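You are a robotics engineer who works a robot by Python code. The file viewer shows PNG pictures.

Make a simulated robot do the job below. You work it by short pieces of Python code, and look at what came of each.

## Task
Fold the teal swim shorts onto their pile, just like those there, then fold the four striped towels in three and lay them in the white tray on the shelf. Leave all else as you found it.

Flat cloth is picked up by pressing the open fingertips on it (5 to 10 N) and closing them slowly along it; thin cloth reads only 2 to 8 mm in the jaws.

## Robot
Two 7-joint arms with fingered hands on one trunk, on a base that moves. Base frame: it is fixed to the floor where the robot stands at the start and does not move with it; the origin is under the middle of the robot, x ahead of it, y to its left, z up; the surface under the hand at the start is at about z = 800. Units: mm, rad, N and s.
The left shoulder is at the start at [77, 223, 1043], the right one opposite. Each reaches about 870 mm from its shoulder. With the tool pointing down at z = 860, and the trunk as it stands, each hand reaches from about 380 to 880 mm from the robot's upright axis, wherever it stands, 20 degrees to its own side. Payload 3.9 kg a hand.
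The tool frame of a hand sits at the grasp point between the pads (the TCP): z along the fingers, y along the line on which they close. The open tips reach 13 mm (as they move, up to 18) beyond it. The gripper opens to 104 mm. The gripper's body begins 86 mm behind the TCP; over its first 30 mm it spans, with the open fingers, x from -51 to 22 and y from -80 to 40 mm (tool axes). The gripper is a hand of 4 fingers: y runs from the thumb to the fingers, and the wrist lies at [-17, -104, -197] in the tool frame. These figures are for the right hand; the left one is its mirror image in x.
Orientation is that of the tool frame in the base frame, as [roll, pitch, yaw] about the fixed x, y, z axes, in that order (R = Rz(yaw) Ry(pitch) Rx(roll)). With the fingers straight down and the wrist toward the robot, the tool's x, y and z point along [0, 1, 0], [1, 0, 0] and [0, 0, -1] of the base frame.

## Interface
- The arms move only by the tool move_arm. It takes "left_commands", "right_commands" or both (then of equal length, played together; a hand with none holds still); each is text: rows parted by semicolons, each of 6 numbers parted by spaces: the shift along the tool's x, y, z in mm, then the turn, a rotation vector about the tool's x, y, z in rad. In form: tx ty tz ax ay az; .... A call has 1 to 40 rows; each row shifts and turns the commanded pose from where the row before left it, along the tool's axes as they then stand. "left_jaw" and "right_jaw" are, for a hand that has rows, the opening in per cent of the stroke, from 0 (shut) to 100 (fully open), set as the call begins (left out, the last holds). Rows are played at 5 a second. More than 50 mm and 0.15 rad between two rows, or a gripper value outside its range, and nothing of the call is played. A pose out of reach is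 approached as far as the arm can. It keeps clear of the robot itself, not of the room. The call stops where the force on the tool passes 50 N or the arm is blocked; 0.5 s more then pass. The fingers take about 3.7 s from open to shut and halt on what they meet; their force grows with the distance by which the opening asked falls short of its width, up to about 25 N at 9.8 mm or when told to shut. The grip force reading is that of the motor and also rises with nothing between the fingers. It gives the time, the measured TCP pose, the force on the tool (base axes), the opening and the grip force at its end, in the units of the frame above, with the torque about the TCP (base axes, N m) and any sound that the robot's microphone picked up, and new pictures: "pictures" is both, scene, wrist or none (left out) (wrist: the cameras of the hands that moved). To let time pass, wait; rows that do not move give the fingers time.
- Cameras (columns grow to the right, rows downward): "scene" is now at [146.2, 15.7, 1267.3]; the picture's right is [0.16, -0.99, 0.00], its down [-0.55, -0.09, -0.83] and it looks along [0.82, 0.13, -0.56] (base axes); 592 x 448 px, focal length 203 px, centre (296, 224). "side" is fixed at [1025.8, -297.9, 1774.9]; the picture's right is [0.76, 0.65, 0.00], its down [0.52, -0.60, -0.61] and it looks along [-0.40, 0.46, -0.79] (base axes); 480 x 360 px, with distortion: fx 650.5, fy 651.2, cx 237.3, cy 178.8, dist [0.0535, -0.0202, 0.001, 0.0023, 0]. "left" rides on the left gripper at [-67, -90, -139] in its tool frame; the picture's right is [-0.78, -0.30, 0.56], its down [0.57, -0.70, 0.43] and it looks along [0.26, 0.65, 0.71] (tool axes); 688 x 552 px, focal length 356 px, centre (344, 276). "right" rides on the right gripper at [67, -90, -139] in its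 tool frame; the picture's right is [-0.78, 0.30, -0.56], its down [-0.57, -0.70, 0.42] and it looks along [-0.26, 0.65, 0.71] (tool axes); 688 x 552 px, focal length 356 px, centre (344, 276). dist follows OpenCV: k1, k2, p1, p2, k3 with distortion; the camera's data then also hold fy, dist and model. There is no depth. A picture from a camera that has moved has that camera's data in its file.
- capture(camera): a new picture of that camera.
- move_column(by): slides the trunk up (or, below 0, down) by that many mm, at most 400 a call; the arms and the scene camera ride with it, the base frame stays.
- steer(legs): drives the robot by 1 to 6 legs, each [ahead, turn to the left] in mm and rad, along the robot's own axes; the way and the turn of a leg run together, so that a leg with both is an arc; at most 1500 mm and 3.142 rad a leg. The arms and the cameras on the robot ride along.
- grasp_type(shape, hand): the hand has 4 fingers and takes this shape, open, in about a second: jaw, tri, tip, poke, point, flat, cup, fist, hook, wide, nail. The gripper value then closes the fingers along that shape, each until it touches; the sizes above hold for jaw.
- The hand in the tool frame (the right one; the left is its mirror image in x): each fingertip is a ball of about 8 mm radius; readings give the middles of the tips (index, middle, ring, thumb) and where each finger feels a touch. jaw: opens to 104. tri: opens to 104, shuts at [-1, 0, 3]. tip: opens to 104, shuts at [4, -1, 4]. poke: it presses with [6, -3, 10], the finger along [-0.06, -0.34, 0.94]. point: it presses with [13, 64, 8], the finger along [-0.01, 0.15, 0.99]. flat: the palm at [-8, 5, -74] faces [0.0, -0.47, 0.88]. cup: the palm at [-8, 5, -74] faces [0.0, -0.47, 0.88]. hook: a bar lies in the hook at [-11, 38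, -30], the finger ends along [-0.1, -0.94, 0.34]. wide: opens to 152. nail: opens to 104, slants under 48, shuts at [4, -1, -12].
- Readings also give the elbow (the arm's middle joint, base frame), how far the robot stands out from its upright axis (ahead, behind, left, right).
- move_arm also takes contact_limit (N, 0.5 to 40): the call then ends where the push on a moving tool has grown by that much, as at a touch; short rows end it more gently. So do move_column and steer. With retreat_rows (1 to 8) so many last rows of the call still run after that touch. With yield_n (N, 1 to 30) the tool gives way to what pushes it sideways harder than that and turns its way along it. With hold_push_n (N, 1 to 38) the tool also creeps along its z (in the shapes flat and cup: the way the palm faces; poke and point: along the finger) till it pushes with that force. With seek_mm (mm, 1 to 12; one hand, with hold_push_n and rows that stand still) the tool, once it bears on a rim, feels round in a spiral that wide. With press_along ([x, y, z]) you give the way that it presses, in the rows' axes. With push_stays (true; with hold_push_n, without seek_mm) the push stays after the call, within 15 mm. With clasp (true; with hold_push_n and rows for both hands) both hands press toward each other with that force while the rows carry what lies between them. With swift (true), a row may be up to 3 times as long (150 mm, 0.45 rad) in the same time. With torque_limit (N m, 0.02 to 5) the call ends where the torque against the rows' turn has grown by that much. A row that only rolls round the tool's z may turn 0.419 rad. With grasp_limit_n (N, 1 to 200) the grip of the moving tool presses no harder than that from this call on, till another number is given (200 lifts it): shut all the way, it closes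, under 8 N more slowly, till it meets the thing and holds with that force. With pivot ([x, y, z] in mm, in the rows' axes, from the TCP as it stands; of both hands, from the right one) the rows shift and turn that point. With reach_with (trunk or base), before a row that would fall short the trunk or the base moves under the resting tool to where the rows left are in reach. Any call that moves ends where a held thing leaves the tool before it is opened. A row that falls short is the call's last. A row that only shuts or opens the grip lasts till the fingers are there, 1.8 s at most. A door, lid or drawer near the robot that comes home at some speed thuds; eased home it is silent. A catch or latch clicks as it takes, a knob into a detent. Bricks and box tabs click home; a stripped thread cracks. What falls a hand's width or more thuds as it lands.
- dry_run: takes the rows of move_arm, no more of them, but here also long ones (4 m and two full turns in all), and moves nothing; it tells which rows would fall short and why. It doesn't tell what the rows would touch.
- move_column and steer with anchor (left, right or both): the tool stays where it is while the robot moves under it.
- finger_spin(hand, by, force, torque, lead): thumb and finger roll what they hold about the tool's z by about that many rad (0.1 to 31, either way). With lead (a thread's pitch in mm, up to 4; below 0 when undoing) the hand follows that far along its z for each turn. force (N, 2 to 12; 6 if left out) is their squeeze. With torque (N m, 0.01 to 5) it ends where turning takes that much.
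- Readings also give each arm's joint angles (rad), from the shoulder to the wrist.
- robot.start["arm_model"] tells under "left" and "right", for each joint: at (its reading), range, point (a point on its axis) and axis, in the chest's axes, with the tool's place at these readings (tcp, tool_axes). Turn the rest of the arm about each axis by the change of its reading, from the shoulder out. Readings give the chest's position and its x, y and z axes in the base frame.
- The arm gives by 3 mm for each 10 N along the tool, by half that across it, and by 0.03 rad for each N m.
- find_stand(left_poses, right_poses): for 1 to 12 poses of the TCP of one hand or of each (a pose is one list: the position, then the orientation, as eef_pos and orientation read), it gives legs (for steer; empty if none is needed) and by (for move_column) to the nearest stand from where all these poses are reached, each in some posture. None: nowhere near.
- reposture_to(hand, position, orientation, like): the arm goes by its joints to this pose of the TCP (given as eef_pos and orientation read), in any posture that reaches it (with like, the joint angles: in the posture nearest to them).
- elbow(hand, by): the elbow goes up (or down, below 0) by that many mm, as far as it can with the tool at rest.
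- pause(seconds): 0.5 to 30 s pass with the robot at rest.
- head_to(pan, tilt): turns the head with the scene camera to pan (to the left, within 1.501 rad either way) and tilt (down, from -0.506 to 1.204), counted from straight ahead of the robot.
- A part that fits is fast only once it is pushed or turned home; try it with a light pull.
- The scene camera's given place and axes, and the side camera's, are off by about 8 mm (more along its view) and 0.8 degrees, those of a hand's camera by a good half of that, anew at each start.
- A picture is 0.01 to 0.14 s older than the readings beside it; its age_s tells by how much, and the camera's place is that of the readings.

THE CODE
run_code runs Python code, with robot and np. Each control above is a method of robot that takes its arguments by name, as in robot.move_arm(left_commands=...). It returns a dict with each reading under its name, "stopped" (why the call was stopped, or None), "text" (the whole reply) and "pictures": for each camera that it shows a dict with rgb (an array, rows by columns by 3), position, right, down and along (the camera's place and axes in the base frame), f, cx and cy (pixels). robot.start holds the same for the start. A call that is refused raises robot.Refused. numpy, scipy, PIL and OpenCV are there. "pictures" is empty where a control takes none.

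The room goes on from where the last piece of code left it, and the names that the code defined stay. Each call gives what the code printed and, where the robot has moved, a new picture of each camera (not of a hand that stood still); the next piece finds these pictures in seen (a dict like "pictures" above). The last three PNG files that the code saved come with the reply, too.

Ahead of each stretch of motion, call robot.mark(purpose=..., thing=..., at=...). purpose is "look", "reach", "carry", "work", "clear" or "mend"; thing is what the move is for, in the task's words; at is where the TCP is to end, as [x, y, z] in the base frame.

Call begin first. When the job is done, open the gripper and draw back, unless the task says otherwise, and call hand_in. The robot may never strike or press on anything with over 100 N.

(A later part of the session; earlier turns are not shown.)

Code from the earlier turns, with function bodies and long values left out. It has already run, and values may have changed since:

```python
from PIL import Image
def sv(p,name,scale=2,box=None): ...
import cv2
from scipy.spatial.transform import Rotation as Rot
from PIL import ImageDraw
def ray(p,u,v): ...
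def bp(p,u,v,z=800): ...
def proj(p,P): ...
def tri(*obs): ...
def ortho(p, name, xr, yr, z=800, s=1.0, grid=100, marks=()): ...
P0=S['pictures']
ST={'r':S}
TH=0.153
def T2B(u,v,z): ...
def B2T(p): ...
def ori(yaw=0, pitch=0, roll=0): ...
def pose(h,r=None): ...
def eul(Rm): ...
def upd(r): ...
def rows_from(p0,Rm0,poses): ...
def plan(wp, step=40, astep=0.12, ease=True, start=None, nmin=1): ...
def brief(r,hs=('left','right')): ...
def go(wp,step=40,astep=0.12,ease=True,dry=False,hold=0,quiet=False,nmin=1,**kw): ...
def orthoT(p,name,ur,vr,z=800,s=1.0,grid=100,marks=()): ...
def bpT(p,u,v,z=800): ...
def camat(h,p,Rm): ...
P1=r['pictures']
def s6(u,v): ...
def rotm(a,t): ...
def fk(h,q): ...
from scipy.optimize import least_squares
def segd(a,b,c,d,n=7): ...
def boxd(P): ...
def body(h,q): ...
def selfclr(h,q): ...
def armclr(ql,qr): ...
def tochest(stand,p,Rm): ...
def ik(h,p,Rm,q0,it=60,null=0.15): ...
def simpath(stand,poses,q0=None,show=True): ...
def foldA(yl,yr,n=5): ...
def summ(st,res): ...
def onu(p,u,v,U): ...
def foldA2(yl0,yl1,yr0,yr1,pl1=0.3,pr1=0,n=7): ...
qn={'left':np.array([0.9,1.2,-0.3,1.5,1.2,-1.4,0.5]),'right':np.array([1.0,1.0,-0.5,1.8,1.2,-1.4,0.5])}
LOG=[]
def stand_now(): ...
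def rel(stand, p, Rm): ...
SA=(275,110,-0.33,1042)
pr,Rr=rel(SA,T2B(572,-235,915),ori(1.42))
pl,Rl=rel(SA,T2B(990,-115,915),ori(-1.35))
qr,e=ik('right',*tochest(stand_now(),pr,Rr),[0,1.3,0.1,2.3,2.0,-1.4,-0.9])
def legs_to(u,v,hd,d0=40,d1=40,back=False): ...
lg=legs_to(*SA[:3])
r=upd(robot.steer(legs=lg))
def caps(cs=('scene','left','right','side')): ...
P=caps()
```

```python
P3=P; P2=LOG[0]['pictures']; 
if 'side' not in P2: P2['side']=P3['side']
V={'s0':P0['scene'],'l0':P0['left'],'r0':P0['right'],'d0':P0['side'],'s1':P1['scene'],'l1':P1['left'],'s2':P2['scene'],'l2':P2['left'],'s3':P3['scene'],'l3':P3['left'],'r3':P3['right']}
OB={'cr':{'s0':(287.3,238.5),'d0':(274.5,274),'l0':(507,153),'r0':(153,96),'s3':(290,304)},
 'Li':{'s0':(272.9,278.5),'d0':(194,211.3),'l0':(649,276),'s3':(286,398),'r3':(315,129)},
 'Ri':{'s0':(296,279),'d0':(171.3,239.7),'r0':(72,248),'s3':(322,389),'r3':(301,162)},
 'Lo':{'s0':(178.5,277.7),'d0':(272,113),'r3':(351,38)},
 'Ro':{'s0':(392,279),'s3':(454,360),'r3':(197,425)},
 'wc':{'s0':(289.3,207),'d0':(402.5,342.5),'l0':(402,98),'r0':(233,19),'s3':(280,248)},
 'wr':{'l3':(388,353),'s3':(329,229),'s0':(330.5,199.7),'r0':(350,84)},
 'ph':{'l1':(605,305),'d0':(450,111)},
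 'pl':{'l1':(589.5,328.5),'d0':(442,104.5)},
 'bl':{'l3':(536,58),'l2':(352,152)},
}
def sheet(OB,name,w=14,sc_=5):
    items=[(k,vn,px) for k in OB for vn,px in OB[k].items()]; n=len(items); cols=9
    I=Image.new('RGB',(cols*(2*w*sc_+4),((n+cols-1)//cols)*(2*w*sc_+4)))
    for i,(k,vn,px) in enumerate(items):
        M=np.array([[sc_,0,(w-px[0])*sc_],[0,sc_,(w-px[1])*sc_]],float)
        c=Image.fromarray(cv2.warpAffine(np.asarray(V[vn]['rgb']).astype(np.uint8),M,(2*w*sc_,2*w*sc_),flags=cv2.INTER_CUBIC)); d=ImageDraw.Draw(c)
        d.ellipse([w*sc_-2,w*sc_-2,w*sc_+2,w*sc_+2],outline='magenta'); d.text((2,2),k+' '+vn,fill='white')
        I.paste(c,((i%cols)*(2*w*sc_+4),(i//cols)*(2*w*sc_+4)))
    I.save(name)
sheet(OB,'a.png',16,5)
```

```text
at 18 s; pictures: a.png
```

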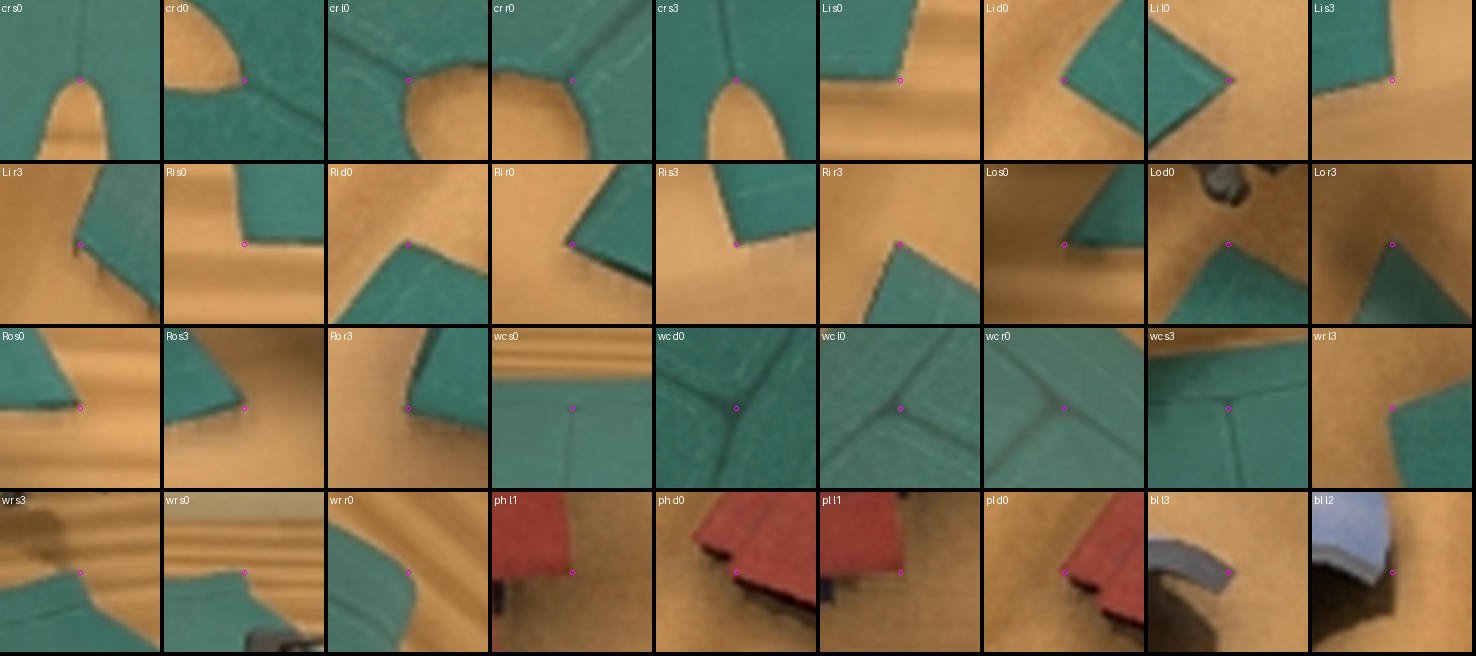

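```python
OB['Li']['l0']=(650,276);OB['Li']['r3']=(314,129);OB['Ri']['r0']=(71,248);OB['Ri']['r3']=(300.5,161.3);OB['wc']['l0']=(400.5,97.5);OB['wc']['r0']=(232.5,18.3);OB['wc']['s3']=(280,246.2);OB['wc']['s0']=(289.3,206.5);OB['wc']['d0']=(402.3,343)
OB['wr'].pop('r0');OB['wr']['s3']=(328.5,229);OB['ph']['d0']=(450.5,110.5);OB.pop('bl')
def corr(p,c,dt=np.zeros(3)):
    M=np.array([p['right'],p['down'],p['along']]).T; M=Rot.from_matrix(M).as_matrix(); M2=M@Rot.from_rotvec(c[3:]).as_matrix()
    q=dict(p); q['position']=np.array(p['position'])+M@c[:3]+dt; q['right'],q['down'],q['along']=M2.T; return q
cams='slrd'; sig={'s':(6,0.011),'d':(6,0.011),'l':(3.5,0.006),'r':(3.5,0.006)}
def bundle(OB,V,flat=('Li','Ri','Lo','Ro','cr','wc'),zt=None):
    names=list(OB); vn=list(V)
    X0=np.array([tri(*[(V[k],*px) for k,px in OB[n].items()])[0] for n in names])
    def unpack(x): return x[:24].reshape(4,6),x[24:24+3*len(vn)].reshape(-1,3),x[24+3*len(vn):-1].reshape(-1,3),x[-1]
    def res(x):
        C,D,X,z=unpack(x); o=[]
        VV={k:corr(V[k],C[cams.index(k[0])],D[i]) for i,k in enumerate(vn)}
        for i,n in enumerate(names):
            for k,px in OB[n].items(): o+=list((proj(VV[k],X[i])-px)/0.6)
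            if n in flat: o.append((X[i,2]-z)/1.5)
        for i,c in enumerate(cams): o+=list(C[i,:3]/sig[c][0])+list(C[i,3:]/sig[c][1])
        for i,k in enumerate(vn): o+=list(D[i]/(2.0 if k[0] in 'lr' else 0.7))
        o.append((z-(zt or 804))/(1 if zt else 6)); return np.array(o)
    s=least_squares(res,np.r_[np.zeros(24+3*len(vn)),X0.ravel(),804],x_scale='jac',loss='soft_l1')
    C,D,X,z=unpack(s.x); print('rms',np.sqrt(np.mean(s.fun**2)),'z',z); print(C.round(4))
    for n,x in zip(names,X): print(n,B2T(x).round(1))
    return dict(zip(['scene','left','right','side'],C))
np.set_printoptions(suppress=True,linewidth=160)
CC=bundle(OB,V)
def cal(P): return {c:corr(P[c],CC[c]) for c in P}
Q=cal(P3)
orthoT(Q['scene'],'a.png',(420,1220),(-1000,800),z=803,s=0.85)
A=orthoT(Q['right'],None,(480,760),(-330,-100),z=806,s=3,grid=20);B=orthoT(Q['left'],None,(840,1120),(-250,-20),z=810,s=3,grid=20)
I=Image.new('RGB',(A.width+B.width,A.height));I.paste(B,(0,0));I.paste(A,(B.width,0));I.save('c.png')
```

```text
rms 0.5115517534954768 z 802.9378071728727
[[-0.7716 -2.6922 -6.6074 -0.0064 -0.0125  0.0041]
 [-1.6395  1.1245  0.9442 -0.0019 -0.0026 -0.0025]
 [ 2.3891  3.4105  1.4182 -0.0042  0.0072 -0.0006]
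 [ 0.4559 -2.2394  0.685  -0.0023 -0.001   0.0048]]
cr [733.2  39.9 802.8]
Li [543.7  73.8 801.9]
Ri [543.3   6.1 802.1]
Lo [544.4 356.4 803.7]
Ro [ 544.  -273.5  803.1]
wc [962.5  40.2 803.7]
wr [1015.5 -153.5  815.5]
ph [848.6 533.9 820.3]
pl [829.4 547.2 816.2]
at 18 s; pictures: a.png, c.png
```

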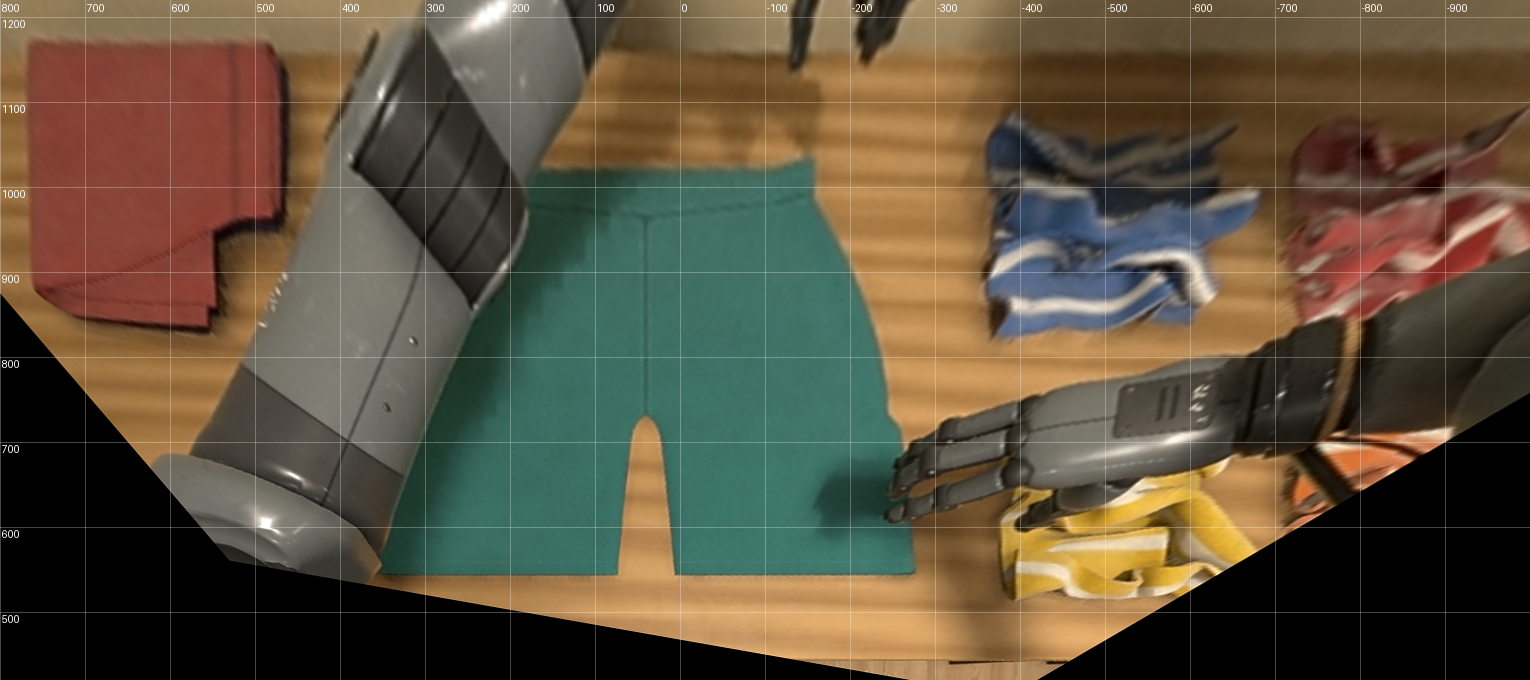

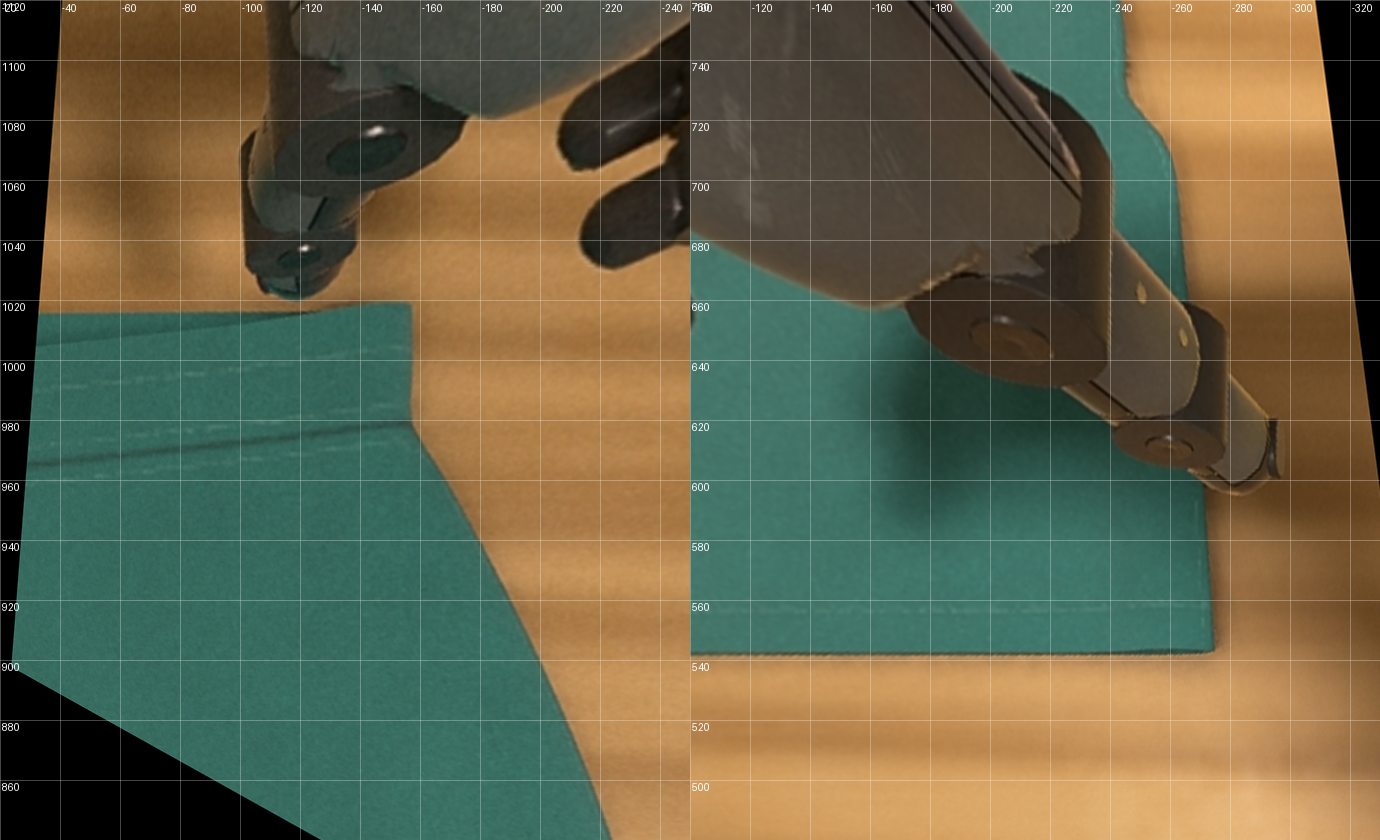

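```python
gL=(T2B(985,-117,826),ori(-1.38)); gR=(T2B(572,-232,824),ori(1.45))
robot.mark(purpose='reach',thing='teal swim shorts, right waist and hem corners',at=gR[0].round().tolist())
r=go({'left':[gL],'right':[gR]},nmin=9,right_jaw=45,left_jaw=45)
Z=lambda n:'; '.join(['0 0 0 0 0 0']*n)
def press(hs,n=5,f=7,quiet=False,**kw):
    r=upd(robot.move_arm(**{h+'_commands':Z(n) for h in hs},hold_push_n=f,**kw))
    if not quiet: brief(r,hs)
    return r
r=press(['left','right'],6,7)
print(r['text'])
```

```text
t=20.7 stopped=None
 left T[ 985.  -116.   826.8] y[ 0.19 -0.98 -0.  ] z[-0.  0. -1.] F[0.3, 0.2, 0.2] open 46.8 gf 0.0
    q[1.234, 0.339, -0.63, 0.869, 1.23, -1.223, -0.504] elbow[704. 203. 983.]
 right T[ 572.  -231.1  824.2] y[0.12 0.99 0.  ] z[-0.  0. -1.] F[0.0, 0.0, 0.0] open 46.6 gf 0.1
    q[0.195, 1.33, -0.091, 2.278, 2.0, -1.435, -0.977] elbow[ 234. -409.  978.]
 base T[277. 109.] hd -0.341 chest z 1041
   left joints allow a turn about the tool's z of : [0.175, -1.92]
   right joints allow a turn about the tool's z of : [0.698, -2.618]
t=22.4 stopped=None
 left T[ 984.7 -116.6  817.4] y[ 0.19 -0.98  0.  ] z[ 0. -0. -1.] F[1.1, 0.8, 6.9] open 46.8 gf 0.0
    q[1.222, 0.332, -0.634, 0.86, 1.225, -1.204, -0.515] elbow[703. 202. 979.]
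 right T[ 572.1 -231.4  815. ] y[0.12 0.99 0.  ] z[ 0.  0. -1.] F[0.4, -1.2, 7.7] open 46.5 gf 0.0
    q[0.183, 1.321, -0.108, 2.278, 1.974, -1.419, -0.991] elbow[ 233. -408.  975.]
 base T[277. 109.] hd -0.341 chest z 1042
   left_mean force : [0.67, 0.18, 2.99]
   right_mean force : [0.22, -0.5, 3.39]
   left joints allow a turn about the tool's z of : [0.175, -1.92]
   right joints allow a turn about the tool's z of : [0.698, -2.618]
time: 22.4
left_eef_pos: [991.0, 34.8, 817.4]
left_orientation: [3.14, -0.002, 0.345]
left_wrist_force: [1.1, 0.8, 6.9]
left_mean force: [0.67, 0.18, 2.99]
left_ft_torque: [-0.06, 0.01, 0.01]
left_opening: 46.8
left_gripper_force: 0.0
left_shape: jaw
left_fingertips: [[-9.4, 30.7, 4.4], [10.8, 30.5, 3.6], [32.7, 31.9, 0.0], [0.5, -32.2, 3.1]]
left_joint angles: [1.222, 0.332, -0.634, 0.86, 1.225, -1.204, -0.515]
left_elbow: [664.0, 307.0, 979.0]
right_eef_pos: [600.7, -141.5, 815.0]
right_orientation: [3.14, 0.004, -3.112]
right_wrist_force: [0.4, -1.2, 7.7]
right_mean force: [0.22, -0.5, 3.39]
right_ft_torque: [0.05, -0.04, -0.06]
right_opening: 46.5
right_gripper_force: 0.0
right_shape: jaw
right_fingertips: [[9.8, 30.5, 3.6], [-10.5, 30.3, 4.1], [-31.8, 31.0, 0.8], [-0.5, -32.6, 3.3]]
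right_joint angles: [0.183, 1.321, -0.108, 2.278, 1.974, -1.419, -0.991]
right_elbow: [292.0, -367.9, 974.9]
left joints allow a turn about the tool's z of: [0.175, -1.92]
right joints allow a turn about the tool's z of: [0.698, -2.618]
trunk travel left (down, up): [-494.0, 446.0]
robot x, y, heading: [257.6, 150.3, -0.188]
stands out: [810.0, 240.0, 310.0, 580.0]
chest position: [256.2, 147.6, 1041.6]
chest axes: [[0.9824, -0.187, 0.0012], [0.187, 0.9824, -0.0002], [-0.0012, 0.0004, 1.0]]
head pan, tilt: [0.161, 0.595]
at 22 s; pictures: scene, right, left, side
```

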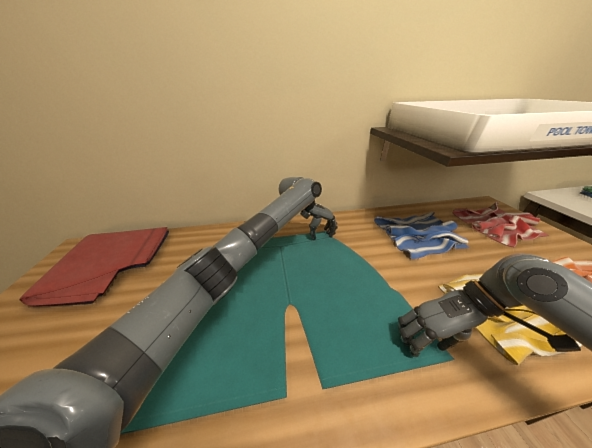

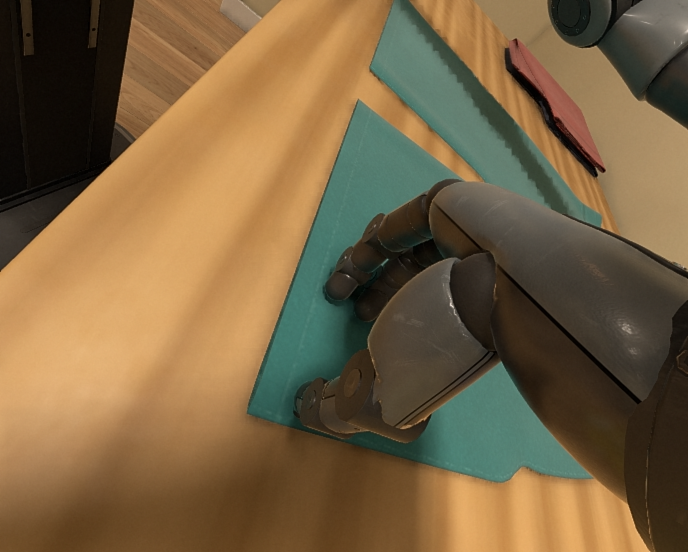

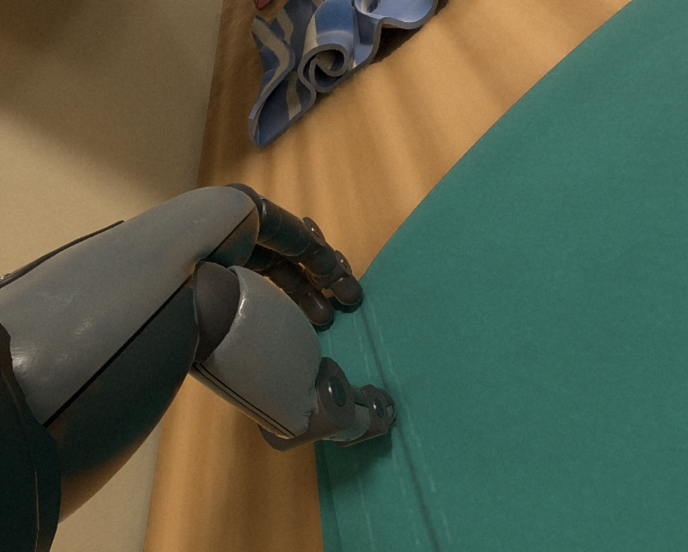

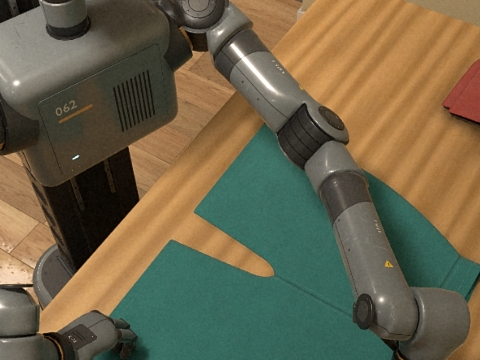

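```python
robot.mark(purpose='work',thing='teal swim shorts: pinch the corners',at=pose('right')[0].round().tolist())
r=press(['left','right'],10,7,left_jaw=0,right_jaw=0)
print(r['left_fingertips'],r['right_fingertips'])
```

```text
t=27.0 stopped=None
 left T[ 983.6 -116.8  818. ] y[ 0.19 -0.98  0.  ] z[ 0. -0. -1.] F[-1.5, 0.5, 7.8] open 0.0 gf 25.1
    q[1.222, 0.33, -0.632, 0.862, 1.223, -1.208, -0.511] elbow[703. 202. 979.]
 right T[ 571.9 -230.6  815.9] y[0.12 0.99 0.  ] z[ 0.  0. -1.] F[2.5, 1.7, 6.1] open 0.0 gf 24.8
    q[0.183, 1.321, -0.105, 2.278, 1.976, -1.419, -0.99] elbow[ 233. -408.  975.]
 base T[277. 109.] hd -0.341 chest z 1042
   left_mean force : [-1.73, -0.12, 7.02]
   right_mean force : [2.11, 1.68, 6.66]
   left joints allow a turn about the tool's z of : [0.175, -1.92]
   right joints allow a turn about the tool's z of : [0.698, -2.618]
[[-7.4, 3.1, 4.0], [10.5, 2.9, 3.4], [28.6, 0.3, 0.2], [-0.6, -14.9, 3.3]] [[6.8, 6.6, 5.4], [-10.7, 6.7, 3.4], [-30.5, 1.5, 0.4], [-1.1, -10.7, 2.9]]
at 27 s; pictures: scene, right, left, side
```

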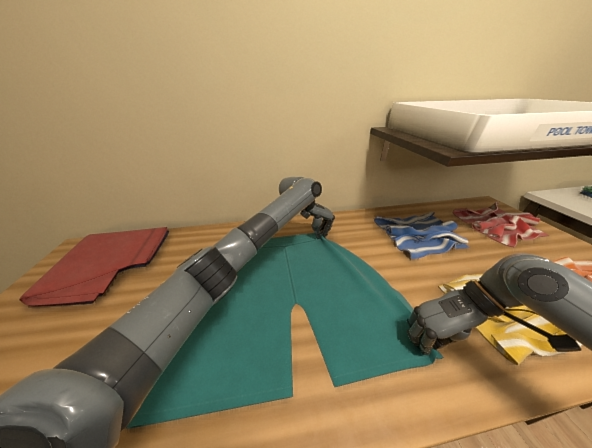

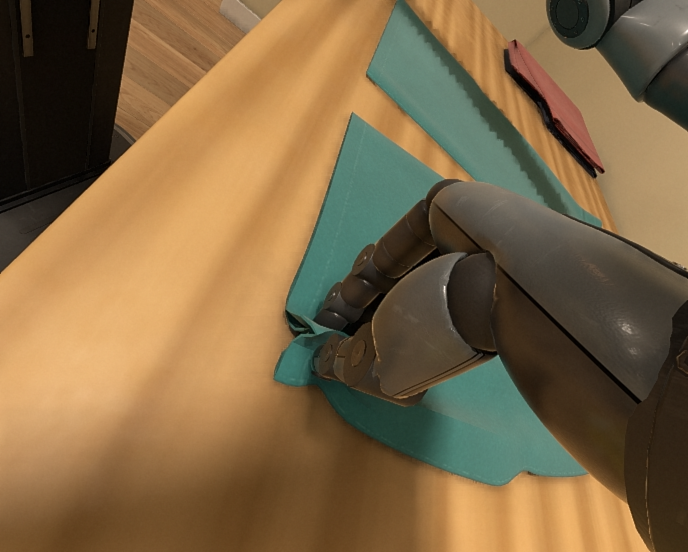

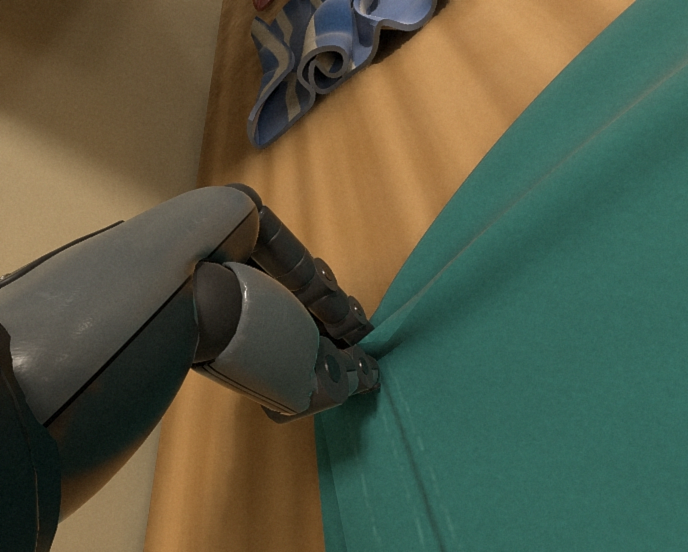

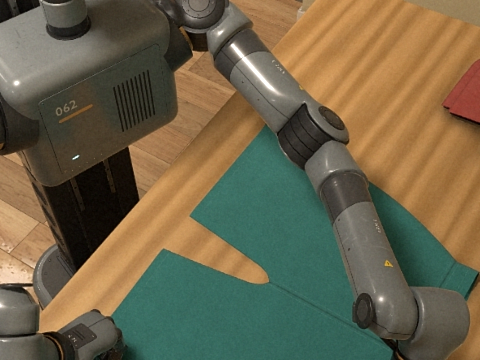

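```python
Q=cal(caps())
print([bpT(Q['side'],*p,803).round() for p in[(190,216),(163,249),(269,283),(271,114)]])
orthoT(Q['side'],'a.png',(480,1060),(-200,420),z=803,s=1.6,grid=50)
sv(Q['right'],'b.png',6,(250,270,400,420))
def arcA(vc,n=24,kl=0.95,kr=0.95):
    pL=B2T(pose('left')[0]);pR=B2T(pose('right')[0]); L=[];Rr=[]
    rl=vc-pL[1]; rr=vc-pR[1]
    for s in np.linspace(0,1,n+1)[1:]:
        a=s*np.pi
        L.append((T2B(pL[0],vc-rl*np.cos(a),pL[2]+kl*rl*np.sin(a)+22*s),ori(-1.38-0.15*s,0.35*s)))
        Rr.append((T2B(pR[0],vc-rr*np.cos(a),pR[2]+kr*rr*np.sin(a)+22*s),ori(1.45+0.1*s,0)))
    return {'left':L,'right':Rr}
A_=arcA(24); r=go(A_,dry=True)
```

```text
[array([545.,  62., 803.]), array([544., -20., 803.]), array([733.,  20., 803.]), array([543., 354., 803.])]
21 rows: every row is in reach
left fingertips at the last pose, as now bent (base frame): [[942.0, 308.0, 833.0], [960.0, 311.0, 833.0], [977.0, 319.0, 836.0], [946.0, 326.0, 828.0]]
right fingertips at the last pose, as now bent (base frame): [[515.0, 366.0, 828.0], [532.0, 369.0, 829.0], [552.0, 366.0, 833.0], [525.0, 351.0, 830.0]]
at 27 s; pictures: scene, side, a.png, b.png
```

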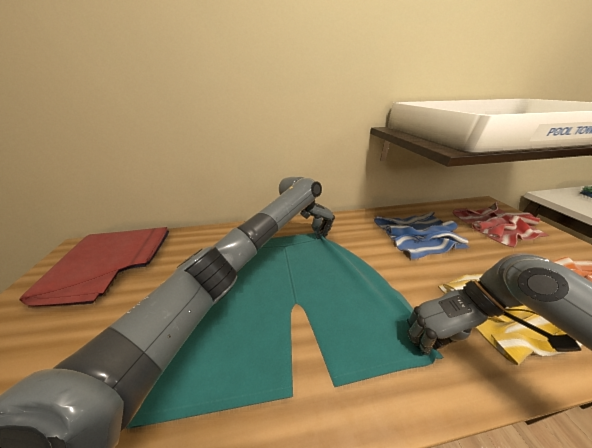

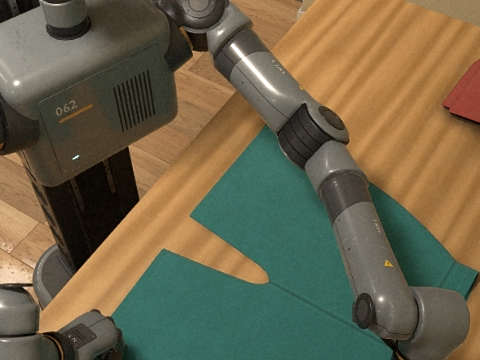

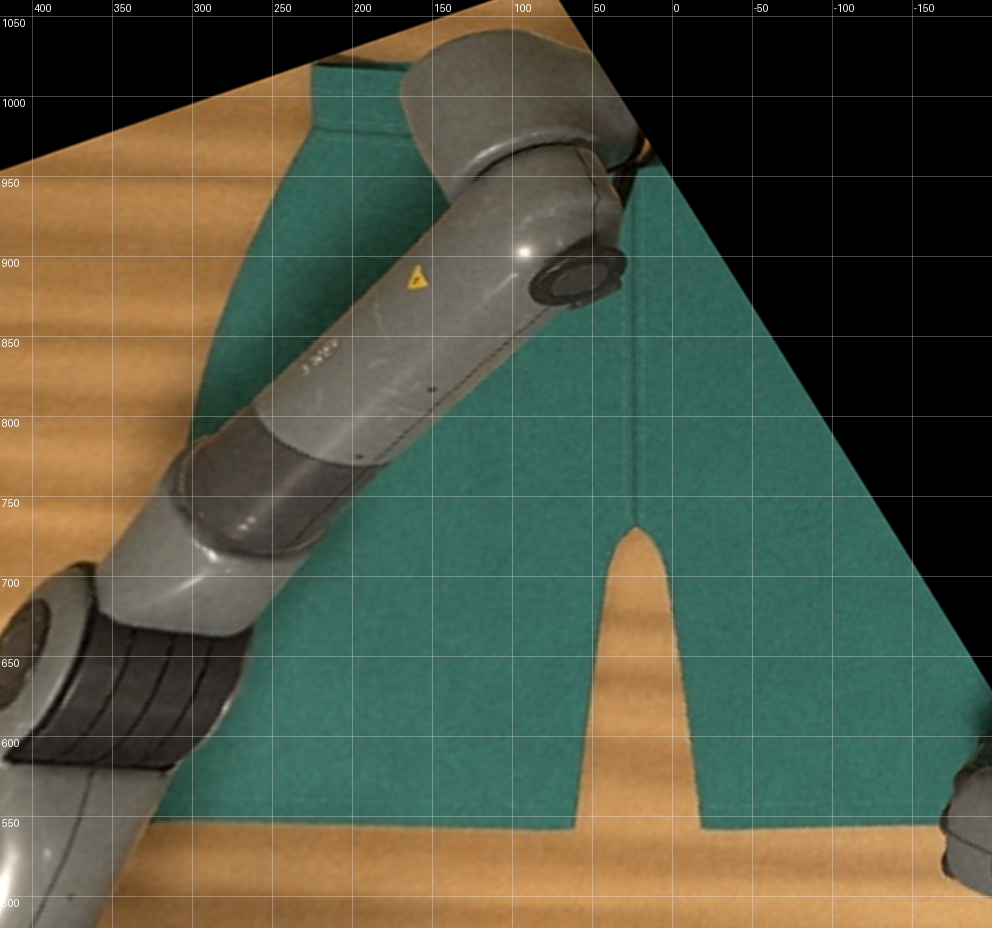

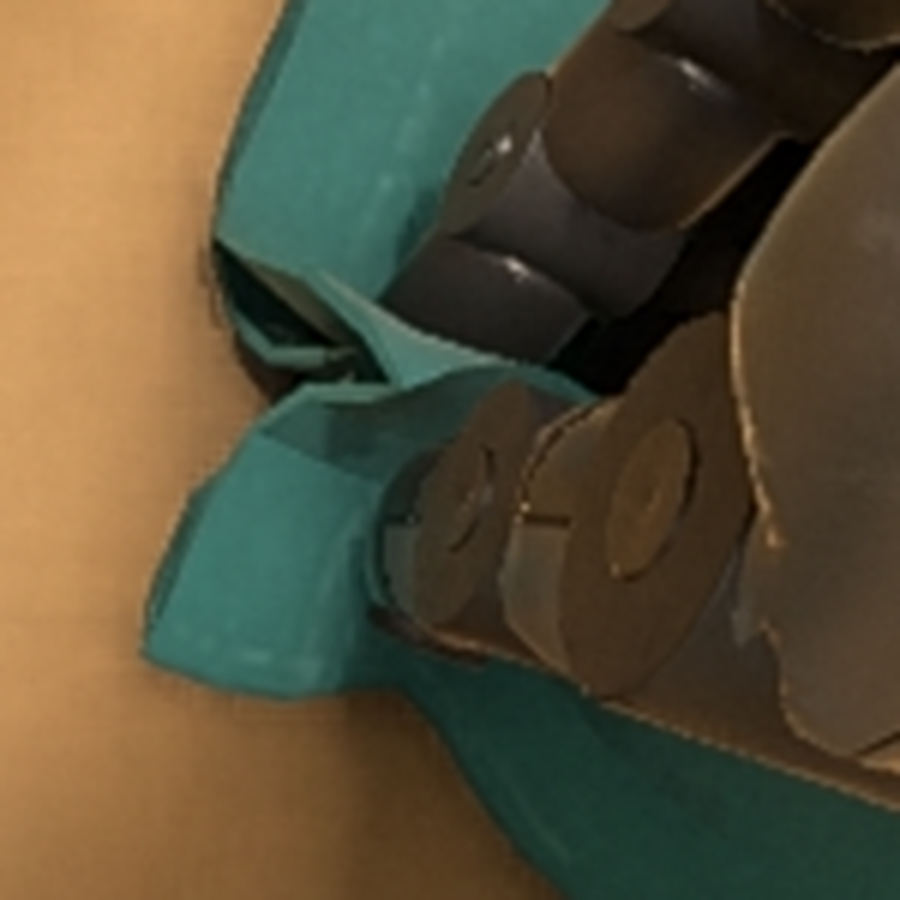

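```python
A_=arcA(22,kl=0.86,kr=0.93)
robot.mark(purpose='work',thing='teal swim shorts: fold the right leg onto the left',at=A_['right'][-1][0].round().tolist())
r=go({h:A_[h][:15] for h in A_},step=28)
```

```text
t=31.2 stopped=None
 left T[986.   75.7 937.5] y[ 0.1  -0.97  0.21] z[ 0.02 -0.21 -0.98] F[-0.8, -0.2, 0.3] open 0.0 gf 24.6
    q[0.937, 0.78, -0.23, 1.379, 1.529, -1.482, -0.63] elbow[699. 361. 963.]
 right T[ 573.2  118.6 1042.2] y[ 0.06  1.   -0.  ] z[-0. -0. -1.] F[0.8, -0.1, -0.6] open 0.0 gf 25.1
    q[1.536, 0.705, -0.71, 2.271, 1.946, -1.3, 0.131] elbow[ 518. -303. 1101.]
 base T[277. 109.] hd -0.341 chest z 1041
   left joints allow a turn about the tool's z of : [0.873, -3.491]
   right joints allow a turn about the tool's z of : [3.142, -2.967]
at 31 s; pictures: scene, right, left, side
```

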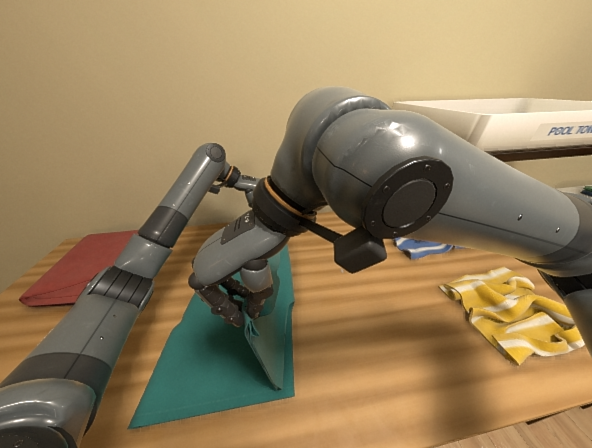

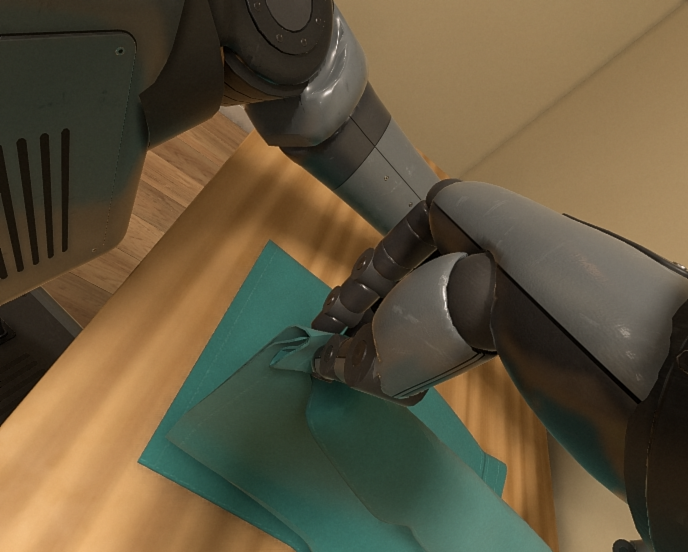

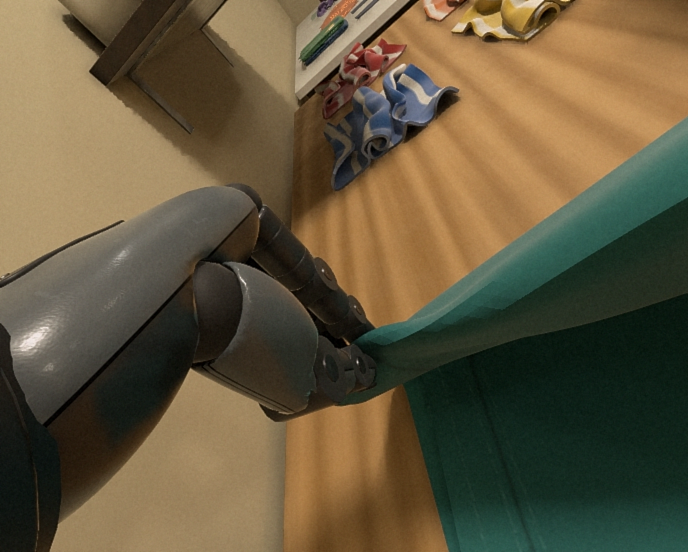

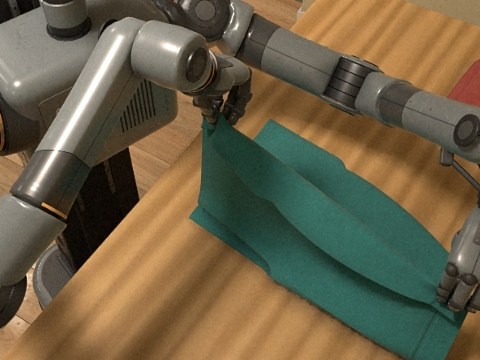

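```python
Q=cal(caps())
def triT(*o):
    X,e=tri(*o); print(B2T(X).round(),e); return B2T(X)
triT((Q['right'],167,437),(Q['scene'],279,389))
triT((Q['right'],138,462),(Q['scene'],295,396))
triT((Q['right'],270,240),(Q['scene'],129,428))
sv(Q['side'],'a.png',4,(170,90,480,360))
```

```text
[551.  85. 826.] [array([ 1.2, -0.7]), array([0.5, 0.3])]
[540.  60. 818.] [array([-1.8,  1.2]), array([-0.7, -0.4])]
[546. 329. 821.] [array([-0.8,  0.1]), array([-0.2, -0.6])]
at 33 s; pictures: a.png
```

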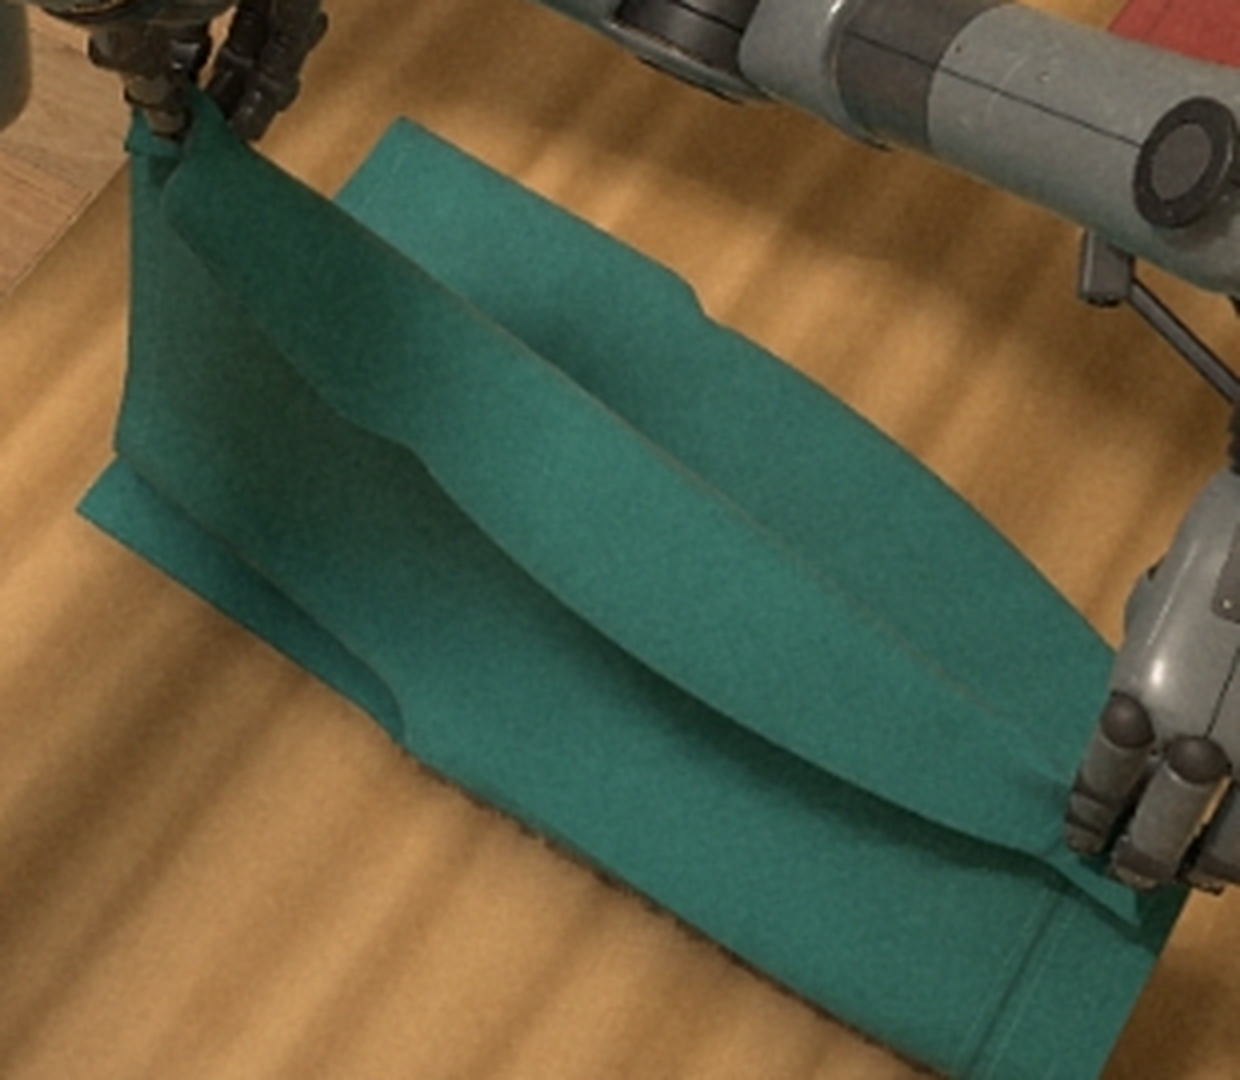

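```python
Lw=[(T2B(986,80,922),ori(-1.48,0.26)),(T2B(985,125,885),ori(-1.52,0.45)),(T2B(984,163,842),ori(-1.55,0.62))]
Rw=[(T2B(573,116,1005),ori(1.52,0)),(T2B(572,205,935),ori(1.55,-0.05)),(T2B(572,280,842),ori(1.57,-0.12))]
robot.mark(purpose='work',thing='teal swim shorts: fold the right leg onto the left',at=Rw[-1][0].round().tolist())
d=go({'left':Lw,'right':Rw},dry=True)
if 'every row is in reach' in d['text']:
    r=go({'left':Lw,'right':Rw},step=24)
```

```text
8 rows: every row is in reach
left fingertips at the last pose, as now bent (base frame): [[941.0, 305.0, 840.0], [959.0, 306.0, 841.0], [976.0, 316.0, 842.0], [947.0, 319.0, 832.0]]
right fingertips at the last pose, as now bent (base frame): [[513.0, 367.0, 837.0], [531.0, 372.0, 837.0], [549.0, 369.0, 842.0], [523.0, 353.0, 841.0]]
t=36.4 stopped=None
 left T[983.5 162.7 840.9] y[ 0.02 -0.81  0.59] z[ 0.01 -0.59 -0.81] F[-0.7, -0.6, 0.6] open 0.0 gf 25.8
    q[0.599, 0.806, 0.003, 1.229, 1.934, -1.412, -1.162] elbow[649. 412. 903.]
 right T[570.8 280.8 841.8] y[-0.    0.99 -0.12] z[ 0.   -0.12 -0.99] F[0.9, -0.1, 0.0] open 0.0 gf 25.0
    q[2.03, 0.22, -1.517, 1.998, 1.682, -0.623, 0.295] elbow[ 559. -128. 1177.]
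 base T[277. 109.] hd -0.341 chest z 1042
   left joints allow a turn about the tool's z of : [0.0, -2.793]
   right joints allow a turn about the tool's z of : [0.349, -0.349]
at 36 s; pictures: scene, right, left, side
```

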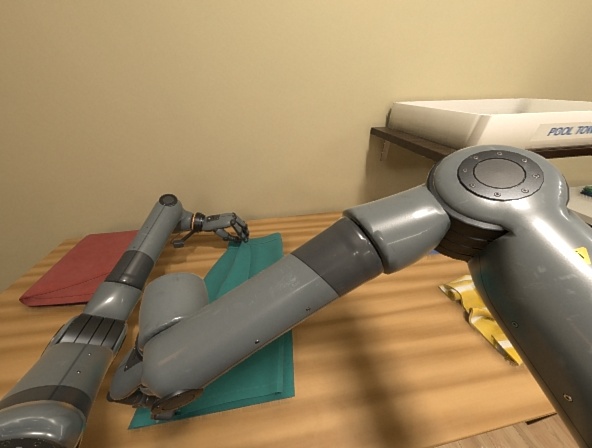

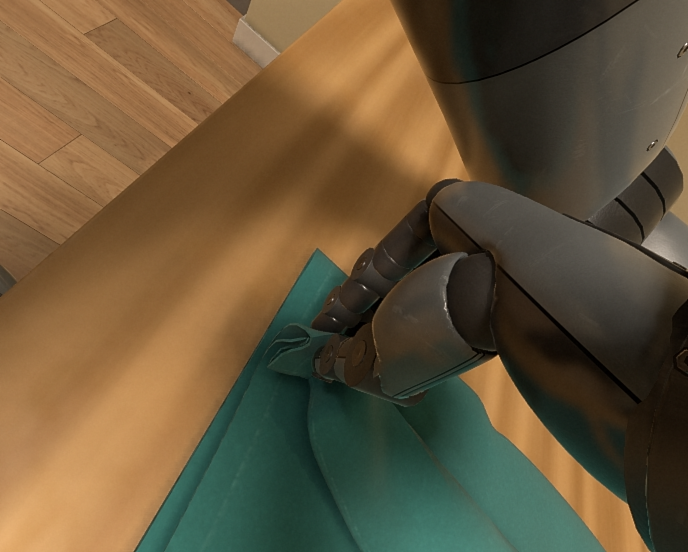

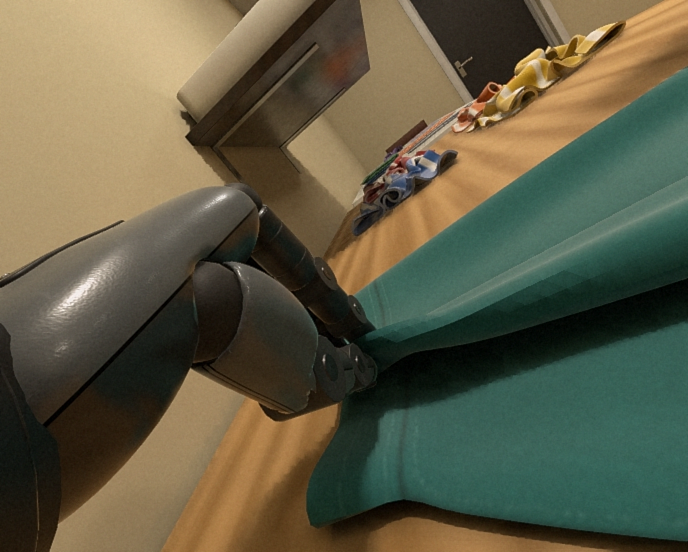

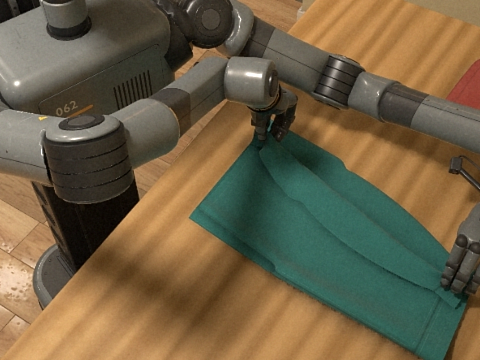

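```python
Lw=[(T2B(984,178,845),ori(-1.55,0.55))]
Rw=[(T2B(571,290,843),ori(1.57,-0.08))]
robot.mark(purpose='clear',thing='teal swim shorts',at=Rw[-1][0].round().tolist())
r=go({'left':Lw,'right':Rw},nmin=8,left_jaw=45,right_jaw=45,ease=False)
```

```text
t=38.4 stopped=None
 left T[984.8 177.9 845.4] y[ 0.02 -0.85  0.52] z[ 0.02 -0.52 -0.85] F[-0.4, -0.2, 0.6] open 46.8 gf 0.0
    q[0.609, 0.846, -0.014, 1.246, 1.899, -1.435, -1.133] elbow[651. 420. 912.]
 right T[570.4 289.4 843.4] y[-0.    1.   -0.08] z[-0.   -0.08 -1.  ] F[0.1, -0.1, 0.2] open 46.8 gf 0.1
    q[2.019, 0.213, -1.518, 1.995, 1.653, -0.592, 0.312] elbow[ 560. -127. 1174.]
 base T[277. 109.] hd -0.341 chest z 1042
   left joints allow a turn about the tool's z of : [0.698, -2.618]
   right joints allow a turn about the tool's z of : [0.349, -0.349]
at 38 s; pictures: scene, right, left, side
```

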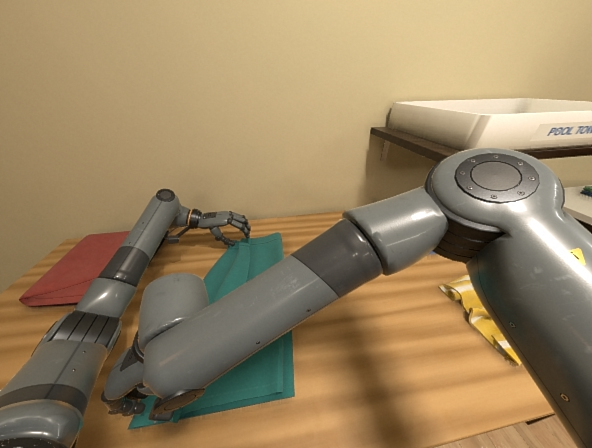

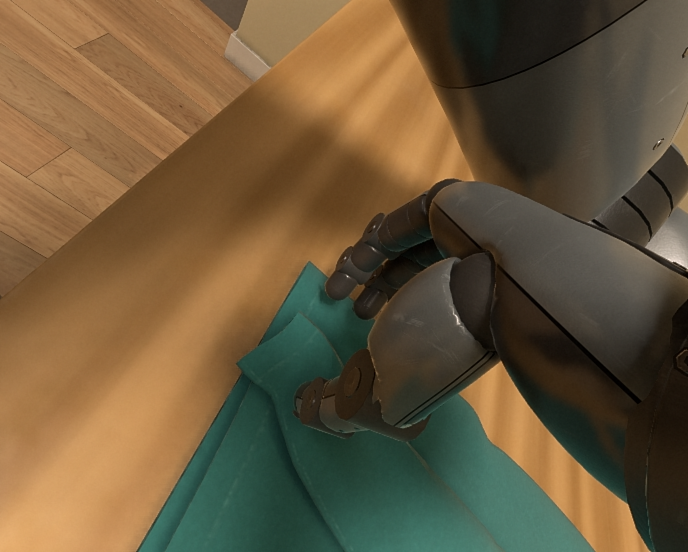

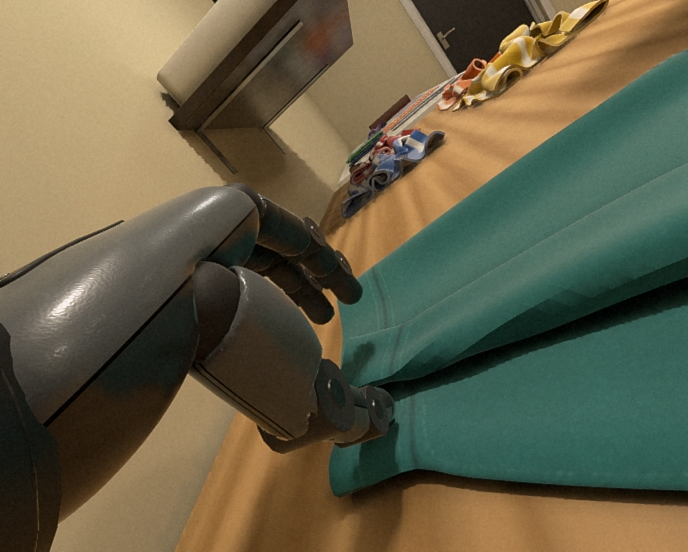

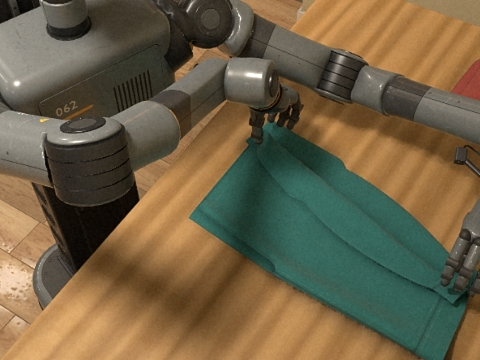

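```python
Q=cal(caps())
sv(Q['side'],'a.png',4.5,(170,100,480,360))
A=orthoT(Q['side'],None,(500,1050),(0,380),z=815,s=1.8,grid=50);B=orthoT(Q['right'],None,(500,1050),(0,380),z=815,s=1.8,grid=50)
I=Image.new('RGB',(A.width+B.width,A.height));I.paste(A,(0,0));I.paste(B,(B.width,0));I.save('b.png')
A=orthoT(Q['left'],None,(500,1050),(0,380),z=815,s=1.8,grid=50);B=orthoT(Q['scene'],None,(500,1050),(0,380),z=815,s=1.8,grid=50)
I=Image.new('RGB',(A.width+B.width,A.height));I.paste(A,(0,0));I.paste(B,(B.width,0));I.save('c.png')
```

```text
at 38 s; pictures: a.png, b.png, c.png
```

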